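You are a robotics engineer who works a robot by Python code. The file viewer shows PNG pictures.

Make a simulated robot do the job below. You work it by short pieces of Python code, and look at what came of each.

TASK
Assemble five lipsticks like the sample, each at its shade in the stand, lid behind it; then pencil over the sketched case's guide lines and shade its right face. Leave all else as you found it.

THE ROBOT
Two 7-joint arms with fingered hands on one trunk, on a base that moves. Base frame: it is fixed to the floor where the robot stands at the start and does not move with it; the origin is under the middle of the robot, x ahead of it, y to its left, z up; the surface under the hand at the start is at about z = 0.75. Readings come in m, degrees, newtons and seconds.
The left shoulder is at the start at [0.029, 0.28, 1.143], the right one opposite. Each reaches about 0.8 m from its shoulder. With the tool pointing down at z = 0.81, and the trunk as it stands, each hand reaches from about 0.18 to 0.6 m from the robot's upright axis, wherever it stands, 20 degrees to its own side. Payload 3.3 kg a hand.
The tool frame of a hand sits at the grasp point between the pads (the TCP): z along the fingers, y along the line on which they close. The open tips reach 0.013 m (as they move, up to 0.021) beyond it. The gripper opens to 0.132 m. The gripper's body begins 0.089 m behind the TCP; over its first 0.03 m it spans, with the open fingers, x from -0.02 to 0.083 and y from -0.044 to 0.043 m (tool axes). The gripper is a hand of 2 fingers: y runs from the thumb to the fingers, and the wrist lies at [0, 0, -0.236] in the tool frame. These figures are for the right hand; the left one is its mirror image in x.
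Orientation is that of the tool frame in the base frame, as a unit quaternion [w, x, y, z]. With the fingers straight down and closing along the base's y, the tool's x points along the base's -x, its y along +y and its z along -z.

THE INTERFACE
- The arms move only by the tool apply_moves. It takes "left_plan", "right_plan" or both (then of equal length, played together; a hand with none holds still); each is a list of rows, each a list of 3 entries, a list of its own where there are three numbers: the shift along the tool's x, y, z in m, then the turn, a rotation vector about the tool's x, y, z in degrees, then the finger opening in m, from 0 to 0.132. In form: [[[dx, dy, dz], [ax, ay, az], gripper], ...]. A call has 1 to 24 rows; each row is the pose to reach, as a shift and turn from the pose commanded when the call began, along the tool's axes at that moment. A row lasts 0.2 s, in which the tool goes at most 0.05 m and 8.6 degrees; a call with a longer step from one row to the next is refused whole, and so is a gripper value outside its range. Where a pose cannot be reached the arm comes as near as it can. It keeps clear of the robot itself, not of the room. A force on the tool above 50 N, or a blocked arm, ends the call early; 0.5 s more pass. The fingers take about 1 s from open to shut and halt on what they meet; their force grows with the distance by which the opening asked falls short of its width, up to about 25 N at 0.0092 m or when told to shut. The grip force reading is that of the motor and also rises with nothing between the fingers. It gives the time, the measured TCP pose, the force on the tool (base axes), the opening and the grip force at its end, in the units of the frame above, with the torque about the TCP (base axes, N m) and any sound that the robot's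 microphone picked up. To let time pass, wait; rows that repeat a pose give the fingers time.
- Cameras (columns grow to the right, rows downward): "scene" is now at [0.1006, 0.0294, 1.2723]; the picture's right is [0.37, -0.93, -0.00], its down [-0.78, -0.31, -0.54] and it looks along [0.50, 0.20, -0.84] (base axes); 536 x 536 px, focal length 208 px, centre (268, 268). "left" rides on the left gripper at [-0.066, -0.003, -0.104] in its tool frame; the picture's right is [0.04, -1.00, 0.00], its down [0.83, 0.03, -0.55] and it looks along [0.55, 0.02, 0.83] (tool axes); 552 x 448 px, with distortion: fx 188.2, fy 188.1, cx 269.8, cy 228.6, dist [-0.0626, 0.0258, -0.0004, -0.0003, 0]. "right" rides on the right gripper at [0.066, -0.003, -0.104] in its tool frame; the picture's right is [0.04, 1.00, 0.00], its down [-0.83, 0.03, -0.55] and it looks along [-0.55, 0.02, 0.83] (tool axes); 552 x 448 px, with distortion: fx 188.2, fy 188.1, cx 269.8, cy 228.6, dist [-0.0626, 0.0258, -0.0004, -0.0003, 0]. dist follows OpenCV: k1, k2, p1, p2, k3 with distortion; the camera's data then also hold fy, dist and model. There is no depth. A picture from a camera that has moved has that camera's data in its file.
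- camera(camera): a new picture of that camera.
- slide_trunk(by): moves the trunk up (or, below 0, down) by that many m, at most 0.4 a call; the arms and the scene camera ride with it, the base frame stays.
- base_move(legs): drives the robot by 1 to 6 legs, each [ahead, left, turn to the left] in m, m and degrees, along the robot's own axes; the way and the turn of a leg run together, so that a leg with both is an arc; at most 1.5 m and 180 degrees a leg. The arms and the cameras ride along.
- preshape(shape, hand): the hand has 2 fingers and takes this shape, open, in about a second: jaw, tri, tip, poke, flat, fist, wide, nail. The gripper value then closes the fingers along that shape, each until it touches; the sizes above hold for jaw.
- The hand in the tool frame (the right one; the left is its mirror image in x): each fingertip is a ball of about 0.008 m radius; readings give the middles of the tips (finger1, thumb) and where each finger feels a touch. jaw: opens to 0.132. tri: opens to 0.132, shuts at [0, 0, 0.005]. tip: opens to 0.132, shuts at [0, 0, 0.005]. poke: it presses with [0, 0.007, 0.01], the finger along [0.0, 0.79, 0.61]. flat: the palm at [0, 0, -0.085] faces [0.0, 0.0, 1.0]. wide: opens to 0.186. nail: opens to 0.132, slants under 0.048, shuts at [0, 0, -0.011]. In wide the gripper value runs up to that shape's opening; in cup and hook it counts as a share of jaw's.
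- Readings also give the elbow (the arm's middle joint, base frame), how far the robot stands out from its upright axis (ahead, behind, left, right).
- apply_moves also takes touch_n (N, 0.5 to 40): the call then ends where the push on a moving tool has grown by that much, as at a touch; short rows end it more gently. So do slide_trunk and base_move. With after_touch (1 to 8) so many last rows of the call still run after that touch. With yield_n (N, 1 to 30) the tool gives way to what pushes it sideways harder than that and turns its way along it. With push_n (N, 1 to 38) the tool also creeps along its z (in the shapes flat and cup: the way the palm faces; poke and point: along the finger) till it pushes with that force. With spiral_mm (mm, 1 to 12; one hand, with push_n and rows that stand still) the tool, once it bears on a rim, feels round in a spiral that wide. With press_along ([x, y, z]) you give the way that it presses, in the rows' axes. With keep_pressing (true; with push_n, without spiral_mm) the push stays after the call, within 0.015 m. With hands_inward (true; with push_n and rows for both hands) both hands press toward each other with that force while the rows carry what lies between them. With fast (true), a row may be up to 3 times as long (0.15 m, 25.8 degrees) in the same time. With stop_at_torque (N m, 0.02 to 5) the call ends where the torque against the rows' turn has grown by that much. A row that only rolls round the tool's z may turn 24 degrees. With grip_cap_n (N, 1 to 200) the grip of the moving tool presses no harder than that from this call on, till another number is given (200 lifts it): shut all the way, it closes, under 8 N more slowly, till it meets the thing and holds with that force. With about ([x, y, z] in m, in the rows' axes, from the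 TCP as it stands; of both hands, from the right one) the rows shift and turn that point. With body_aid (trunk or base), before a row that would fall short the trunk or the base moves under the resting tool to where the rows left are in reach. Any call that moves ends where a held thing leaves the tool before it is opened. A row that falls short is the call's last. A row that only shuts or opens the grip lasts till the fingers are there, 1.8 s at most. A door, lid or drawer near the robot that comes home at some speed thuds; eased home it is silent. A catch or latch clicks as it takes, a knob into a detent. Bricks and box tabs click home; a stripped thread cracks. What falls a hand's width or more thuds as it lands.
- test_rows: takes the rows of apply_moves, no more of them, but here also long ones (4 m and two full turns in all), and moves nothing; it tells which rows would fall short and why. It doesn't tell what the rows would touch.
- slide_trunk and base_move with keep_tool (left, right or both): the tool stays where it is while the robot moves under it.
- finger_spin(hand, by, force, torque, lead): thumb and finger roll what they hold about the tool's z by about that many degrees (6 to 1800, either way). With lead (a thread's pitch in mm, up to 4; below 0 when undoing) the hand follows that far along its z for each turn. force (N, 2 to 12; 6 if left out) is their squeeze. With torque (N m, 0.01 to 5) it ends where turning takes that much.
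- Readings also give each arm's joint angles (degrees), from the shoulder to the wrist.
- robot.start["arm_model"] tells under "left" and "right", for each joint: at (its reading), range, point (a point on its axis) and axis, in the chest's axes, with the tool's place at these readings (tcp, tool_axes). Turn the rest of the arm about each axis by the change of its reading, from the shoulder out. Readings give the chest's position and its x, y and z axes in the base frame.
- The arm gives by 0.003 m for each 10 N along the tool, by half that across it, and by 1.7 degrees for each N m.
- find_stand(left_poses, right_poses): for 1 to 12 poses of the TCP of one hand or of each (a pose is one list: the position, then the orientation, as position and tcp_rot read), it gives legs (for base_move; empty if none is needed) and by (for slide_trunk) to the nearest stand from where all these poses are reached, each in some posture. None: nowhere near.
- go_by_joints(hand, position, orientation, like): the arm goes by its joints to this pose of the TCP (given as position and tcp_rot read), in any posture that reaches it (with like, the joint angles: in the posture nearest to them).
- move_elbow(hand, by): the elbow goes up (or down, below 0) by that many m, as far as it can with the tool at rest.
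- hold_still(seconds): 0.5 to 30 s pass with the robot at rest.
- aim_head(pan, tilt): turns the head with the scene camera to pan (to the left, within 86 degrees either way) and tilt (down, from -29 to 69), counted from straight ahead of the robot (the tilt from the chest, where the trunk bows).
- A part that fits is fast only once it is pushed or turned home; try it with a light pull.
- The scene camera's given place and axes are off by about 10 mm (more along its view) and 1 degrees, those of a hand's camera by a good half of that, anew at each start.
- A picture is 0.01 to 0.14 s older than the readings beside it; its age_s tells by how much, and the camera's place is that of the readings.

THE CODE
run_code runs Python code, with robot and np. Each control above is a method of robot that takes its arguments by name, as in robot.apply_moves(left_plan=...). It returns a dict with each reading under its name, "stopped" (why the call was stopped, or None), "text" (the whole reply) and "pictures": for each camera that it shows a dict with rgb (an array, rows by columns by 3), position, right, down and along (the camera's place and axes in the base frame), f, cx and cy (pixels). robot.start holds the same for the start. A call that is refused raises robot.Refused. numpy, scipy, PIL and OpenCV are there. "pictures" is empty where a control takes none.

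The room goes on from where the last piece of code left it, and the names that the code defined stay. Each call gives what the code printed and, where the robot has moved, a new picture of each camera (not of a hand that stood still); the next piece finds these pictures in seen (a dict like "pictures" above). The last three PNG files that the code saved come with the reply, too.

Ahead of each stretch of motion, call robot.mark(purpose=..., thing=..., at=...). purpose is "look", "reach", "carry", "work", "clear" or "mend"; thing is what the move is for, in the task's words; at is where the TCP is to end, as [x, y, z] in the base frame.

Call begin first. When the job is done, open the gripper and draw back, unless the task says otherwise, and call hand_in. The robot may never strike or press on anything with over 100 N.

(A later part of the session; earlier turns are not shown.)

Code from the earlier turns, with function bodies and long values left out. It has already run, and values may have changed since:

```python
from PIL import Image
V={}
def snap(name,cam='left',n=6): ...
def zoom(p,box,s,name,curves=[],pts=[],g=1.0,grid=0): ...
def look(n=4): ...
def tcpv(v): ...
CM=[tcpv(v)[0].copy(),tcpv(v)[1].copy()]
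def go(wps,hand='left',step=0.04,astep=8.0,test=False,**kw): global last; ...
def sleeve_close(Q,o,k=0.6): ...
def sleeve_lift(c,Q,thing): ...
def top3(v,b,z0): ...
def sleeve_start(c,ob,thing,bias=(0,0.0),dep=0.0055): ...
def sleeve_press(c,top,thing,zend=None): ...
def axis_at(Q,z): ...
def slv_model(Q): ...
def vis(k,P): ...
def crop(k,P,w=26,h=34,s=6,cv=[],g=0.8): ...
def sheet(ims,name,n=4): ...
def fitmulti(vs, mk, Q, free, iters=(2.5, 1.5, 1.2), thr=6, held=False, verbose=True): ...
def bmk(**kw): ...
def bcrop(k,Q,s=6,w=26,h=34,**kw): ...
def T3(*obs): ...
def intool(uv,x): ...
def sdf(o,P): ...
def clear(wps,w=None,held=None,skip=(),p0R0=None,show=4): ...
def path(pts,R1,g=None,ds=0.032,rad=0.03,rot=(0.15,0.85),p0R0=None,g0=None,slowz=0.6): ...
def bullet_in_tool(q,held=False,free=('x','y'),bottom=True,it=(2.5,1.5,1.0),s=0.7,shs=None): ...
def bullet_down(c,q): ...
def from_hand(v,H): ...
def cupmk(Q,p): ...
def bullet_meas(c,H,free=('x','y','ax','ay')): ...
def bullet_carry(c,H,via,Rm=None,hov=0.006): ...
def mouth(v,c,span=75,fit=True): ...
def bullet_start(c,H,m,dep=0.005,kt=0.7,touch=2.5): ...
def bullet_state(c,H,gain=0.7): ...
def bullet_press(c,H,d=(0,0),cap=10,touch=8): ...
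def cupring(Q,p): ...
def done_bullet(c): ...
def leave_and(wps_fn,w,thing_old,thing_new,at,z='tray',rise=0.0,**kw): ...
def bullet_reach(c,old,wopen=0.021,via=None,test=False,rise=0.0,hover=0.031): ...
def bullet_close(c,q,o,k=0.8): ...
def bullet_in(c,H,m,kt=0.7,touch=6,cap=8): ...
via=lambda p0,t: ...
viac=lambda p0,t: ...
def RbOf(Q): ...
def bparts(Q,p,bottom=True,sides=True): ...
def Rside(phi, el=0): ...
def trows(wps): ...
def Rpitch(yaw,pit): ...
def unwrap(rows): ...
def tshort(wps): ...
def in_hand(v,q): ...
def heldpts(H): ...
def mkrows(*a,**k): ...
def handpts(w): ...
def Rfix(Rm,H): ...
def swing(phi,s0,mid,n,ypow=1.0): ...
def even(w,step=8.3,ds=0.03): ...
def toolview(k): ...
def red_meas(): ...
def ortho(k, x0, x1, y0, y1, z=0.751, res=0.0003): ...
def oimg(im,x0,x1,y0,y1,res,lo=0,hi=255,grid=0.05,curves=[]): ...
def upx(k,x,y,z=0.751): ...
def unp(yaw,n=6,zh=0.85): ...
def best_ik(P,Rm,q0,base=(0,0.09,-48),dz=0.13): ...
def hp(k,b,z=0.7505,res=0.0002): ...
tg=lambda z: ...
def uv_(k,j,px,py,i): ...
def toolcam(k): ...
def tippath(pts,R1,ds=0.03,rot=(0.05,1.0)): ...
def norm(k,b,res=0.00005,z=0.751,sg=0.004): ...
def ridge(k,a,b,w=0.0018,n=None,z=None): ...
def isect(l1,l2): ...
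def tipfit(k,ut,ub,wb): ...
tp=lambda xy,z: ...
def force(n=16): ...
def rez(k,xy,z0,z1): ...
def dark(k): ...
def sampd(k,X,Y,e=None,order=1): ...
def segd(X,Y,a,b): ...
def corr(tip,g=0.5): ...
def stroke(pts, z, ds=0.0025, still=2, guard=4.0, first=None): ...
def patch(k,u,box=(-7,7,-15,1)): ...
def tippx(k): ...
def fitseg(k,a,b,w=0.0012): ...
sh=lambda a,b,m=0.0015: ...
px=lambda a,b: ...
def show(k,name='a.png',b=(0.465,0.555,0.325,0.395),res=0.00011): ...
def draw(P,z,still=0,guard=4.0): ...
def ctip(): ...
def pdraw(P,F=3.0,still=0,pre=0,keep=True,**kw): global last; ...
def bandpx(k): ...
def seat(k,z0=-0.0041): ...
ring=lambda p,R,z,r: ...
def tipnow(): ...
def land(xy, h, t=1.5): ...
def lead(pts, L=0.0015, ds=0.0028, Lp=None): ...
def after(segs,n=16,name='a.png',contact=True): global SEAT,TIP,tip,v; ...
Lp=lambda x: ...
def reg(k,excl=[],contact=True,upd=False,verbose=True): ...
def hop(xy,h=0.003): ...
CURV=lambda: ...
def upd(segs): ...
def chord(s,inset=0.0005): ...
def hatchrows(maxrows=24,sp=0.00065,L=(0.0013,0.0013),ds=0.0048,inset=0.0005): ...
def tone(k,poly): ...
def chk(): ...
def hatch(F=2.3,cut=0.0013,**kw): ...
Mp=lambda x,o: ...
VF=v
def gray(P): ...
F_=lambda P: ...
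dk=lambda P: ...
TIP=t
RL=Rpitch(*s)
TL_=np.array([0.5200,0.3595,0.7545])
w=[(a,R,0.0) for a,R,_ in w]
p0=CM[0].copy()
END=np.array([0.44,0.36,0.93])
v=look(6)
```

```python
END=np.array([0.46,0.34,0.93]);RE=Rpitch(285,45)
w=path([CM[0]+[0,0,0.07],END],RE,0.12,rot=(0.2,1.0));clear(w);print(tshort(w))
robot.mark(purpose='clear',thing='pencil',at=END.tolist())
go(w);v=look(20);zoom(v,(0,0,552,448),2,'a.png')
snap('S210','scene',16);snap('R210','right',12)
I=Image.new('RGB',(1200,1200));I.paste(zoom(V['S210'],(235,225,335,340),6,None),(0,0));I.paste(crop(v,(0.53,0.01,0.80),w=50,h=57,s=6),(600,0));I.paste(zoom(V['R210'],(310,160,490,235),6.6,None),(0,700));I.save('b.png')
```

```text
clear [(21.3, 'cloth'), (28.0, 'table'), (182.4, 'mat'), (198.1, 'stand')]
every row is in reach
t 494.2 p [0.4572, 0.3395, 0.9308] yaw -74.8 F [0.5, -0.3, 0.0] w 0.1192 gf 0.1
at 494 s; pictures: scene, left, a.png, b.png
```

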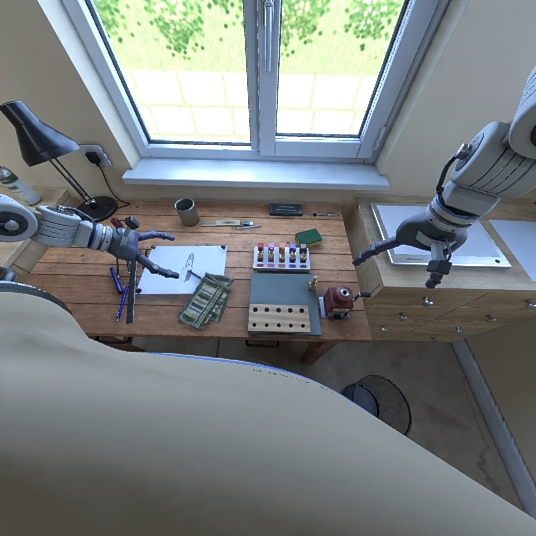

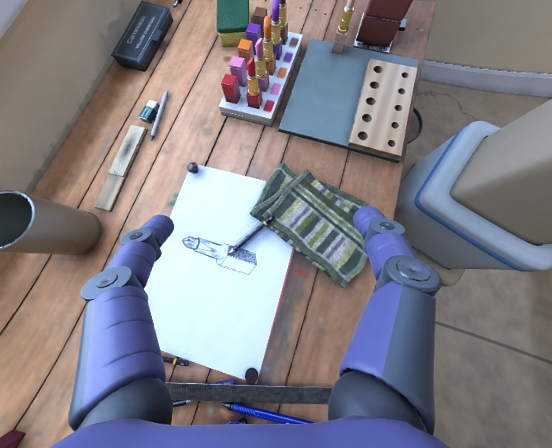

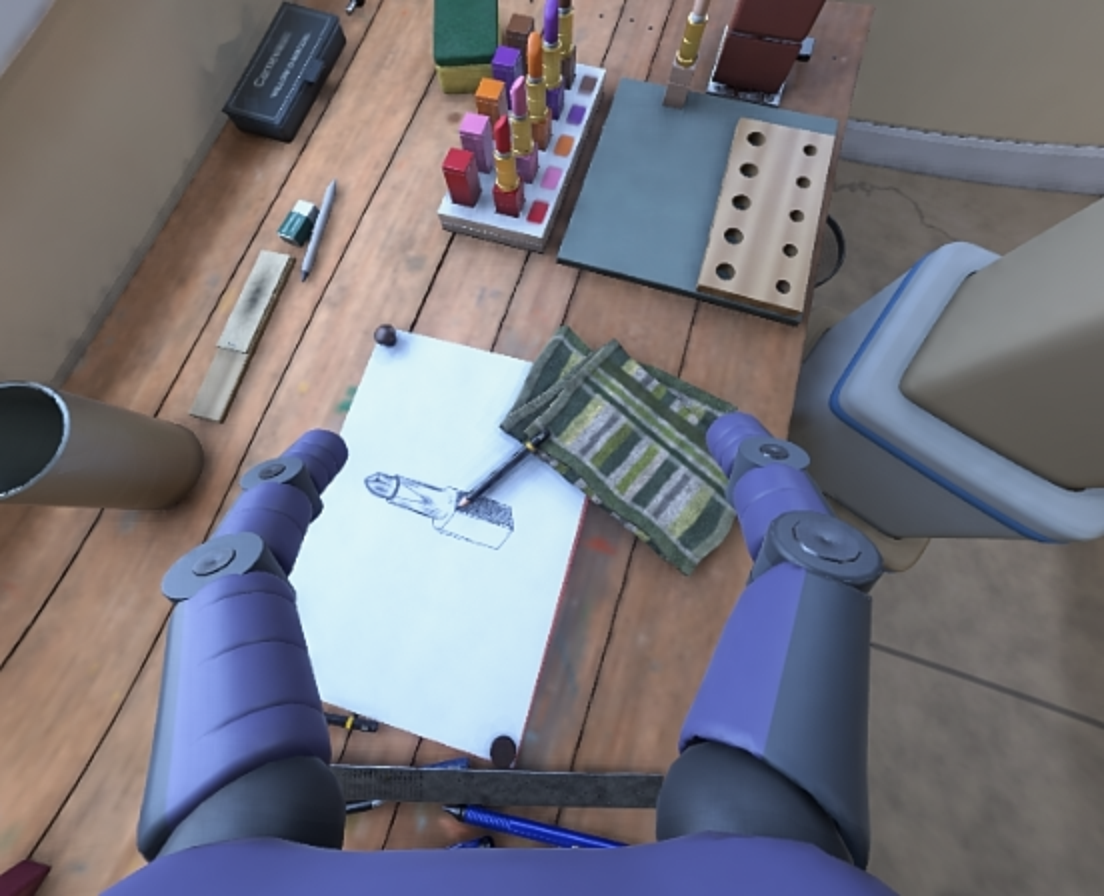

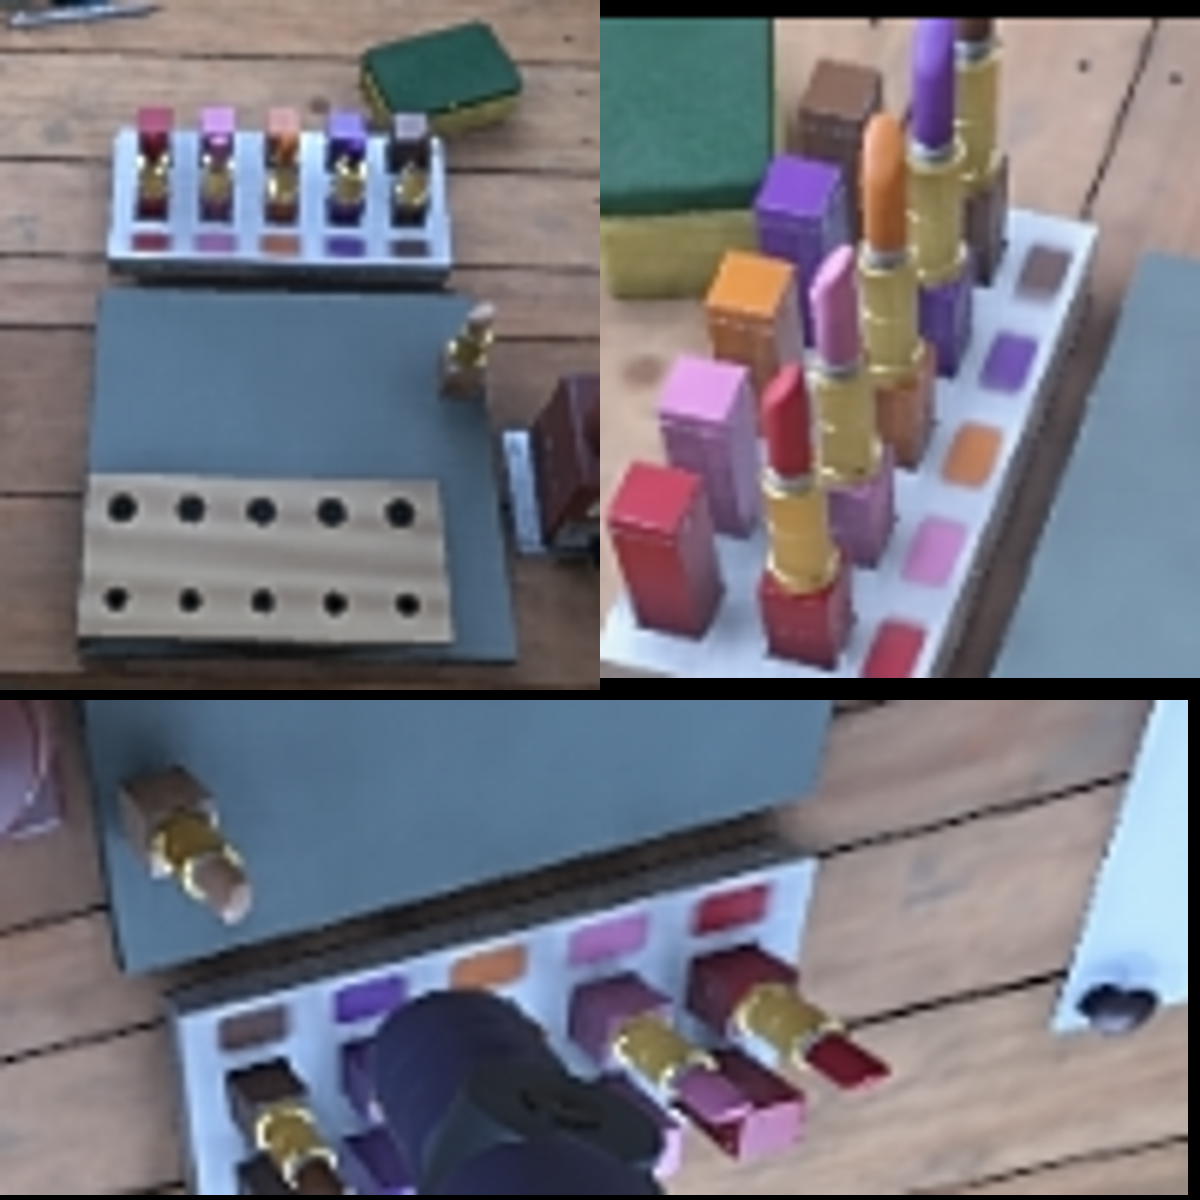

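```python
I=Image.new('RGB',(1200,1200));I.paste(zoom(V['S200'],(70,195,270,345),4,None),(0,0));I.paste(zoom(V['S210'],(70,195,270,345),4,None),(0,600))
I.paste(crop(VF,(0.53,0.03,0.80),w=50,h=60,s=4),(800,0));I.paste(crop(v,(0.52,0.355,0.753),w=50,h=50,s=4),(800,600));I.save('a.png')
```

```text
at 494 s; pictures: a.png
```

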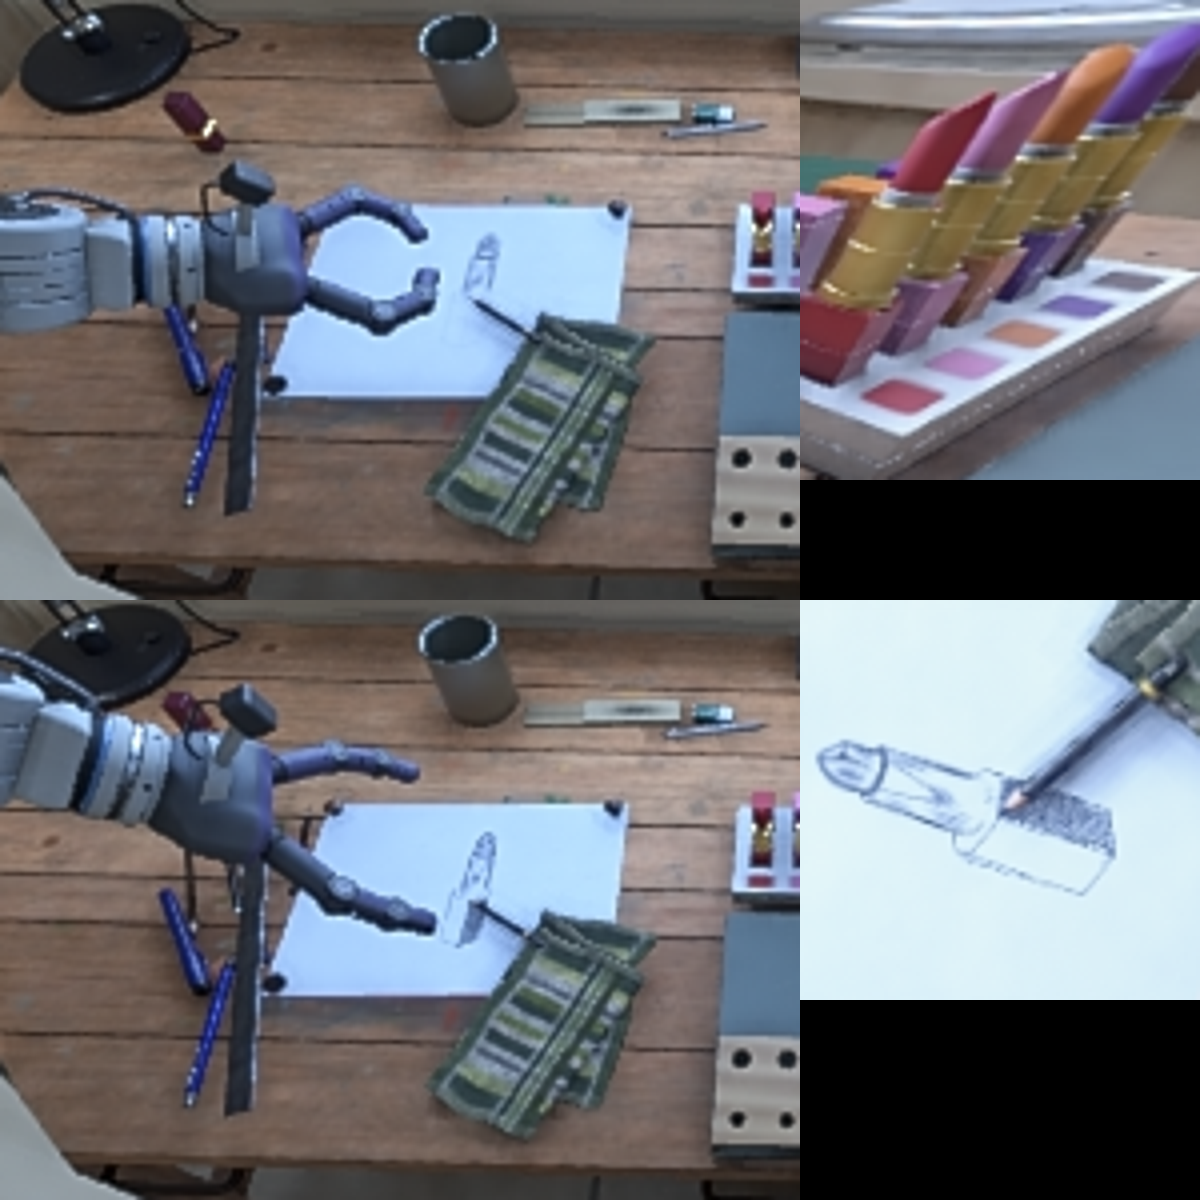

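Request:
hand_in()

```text
Handed in.
```

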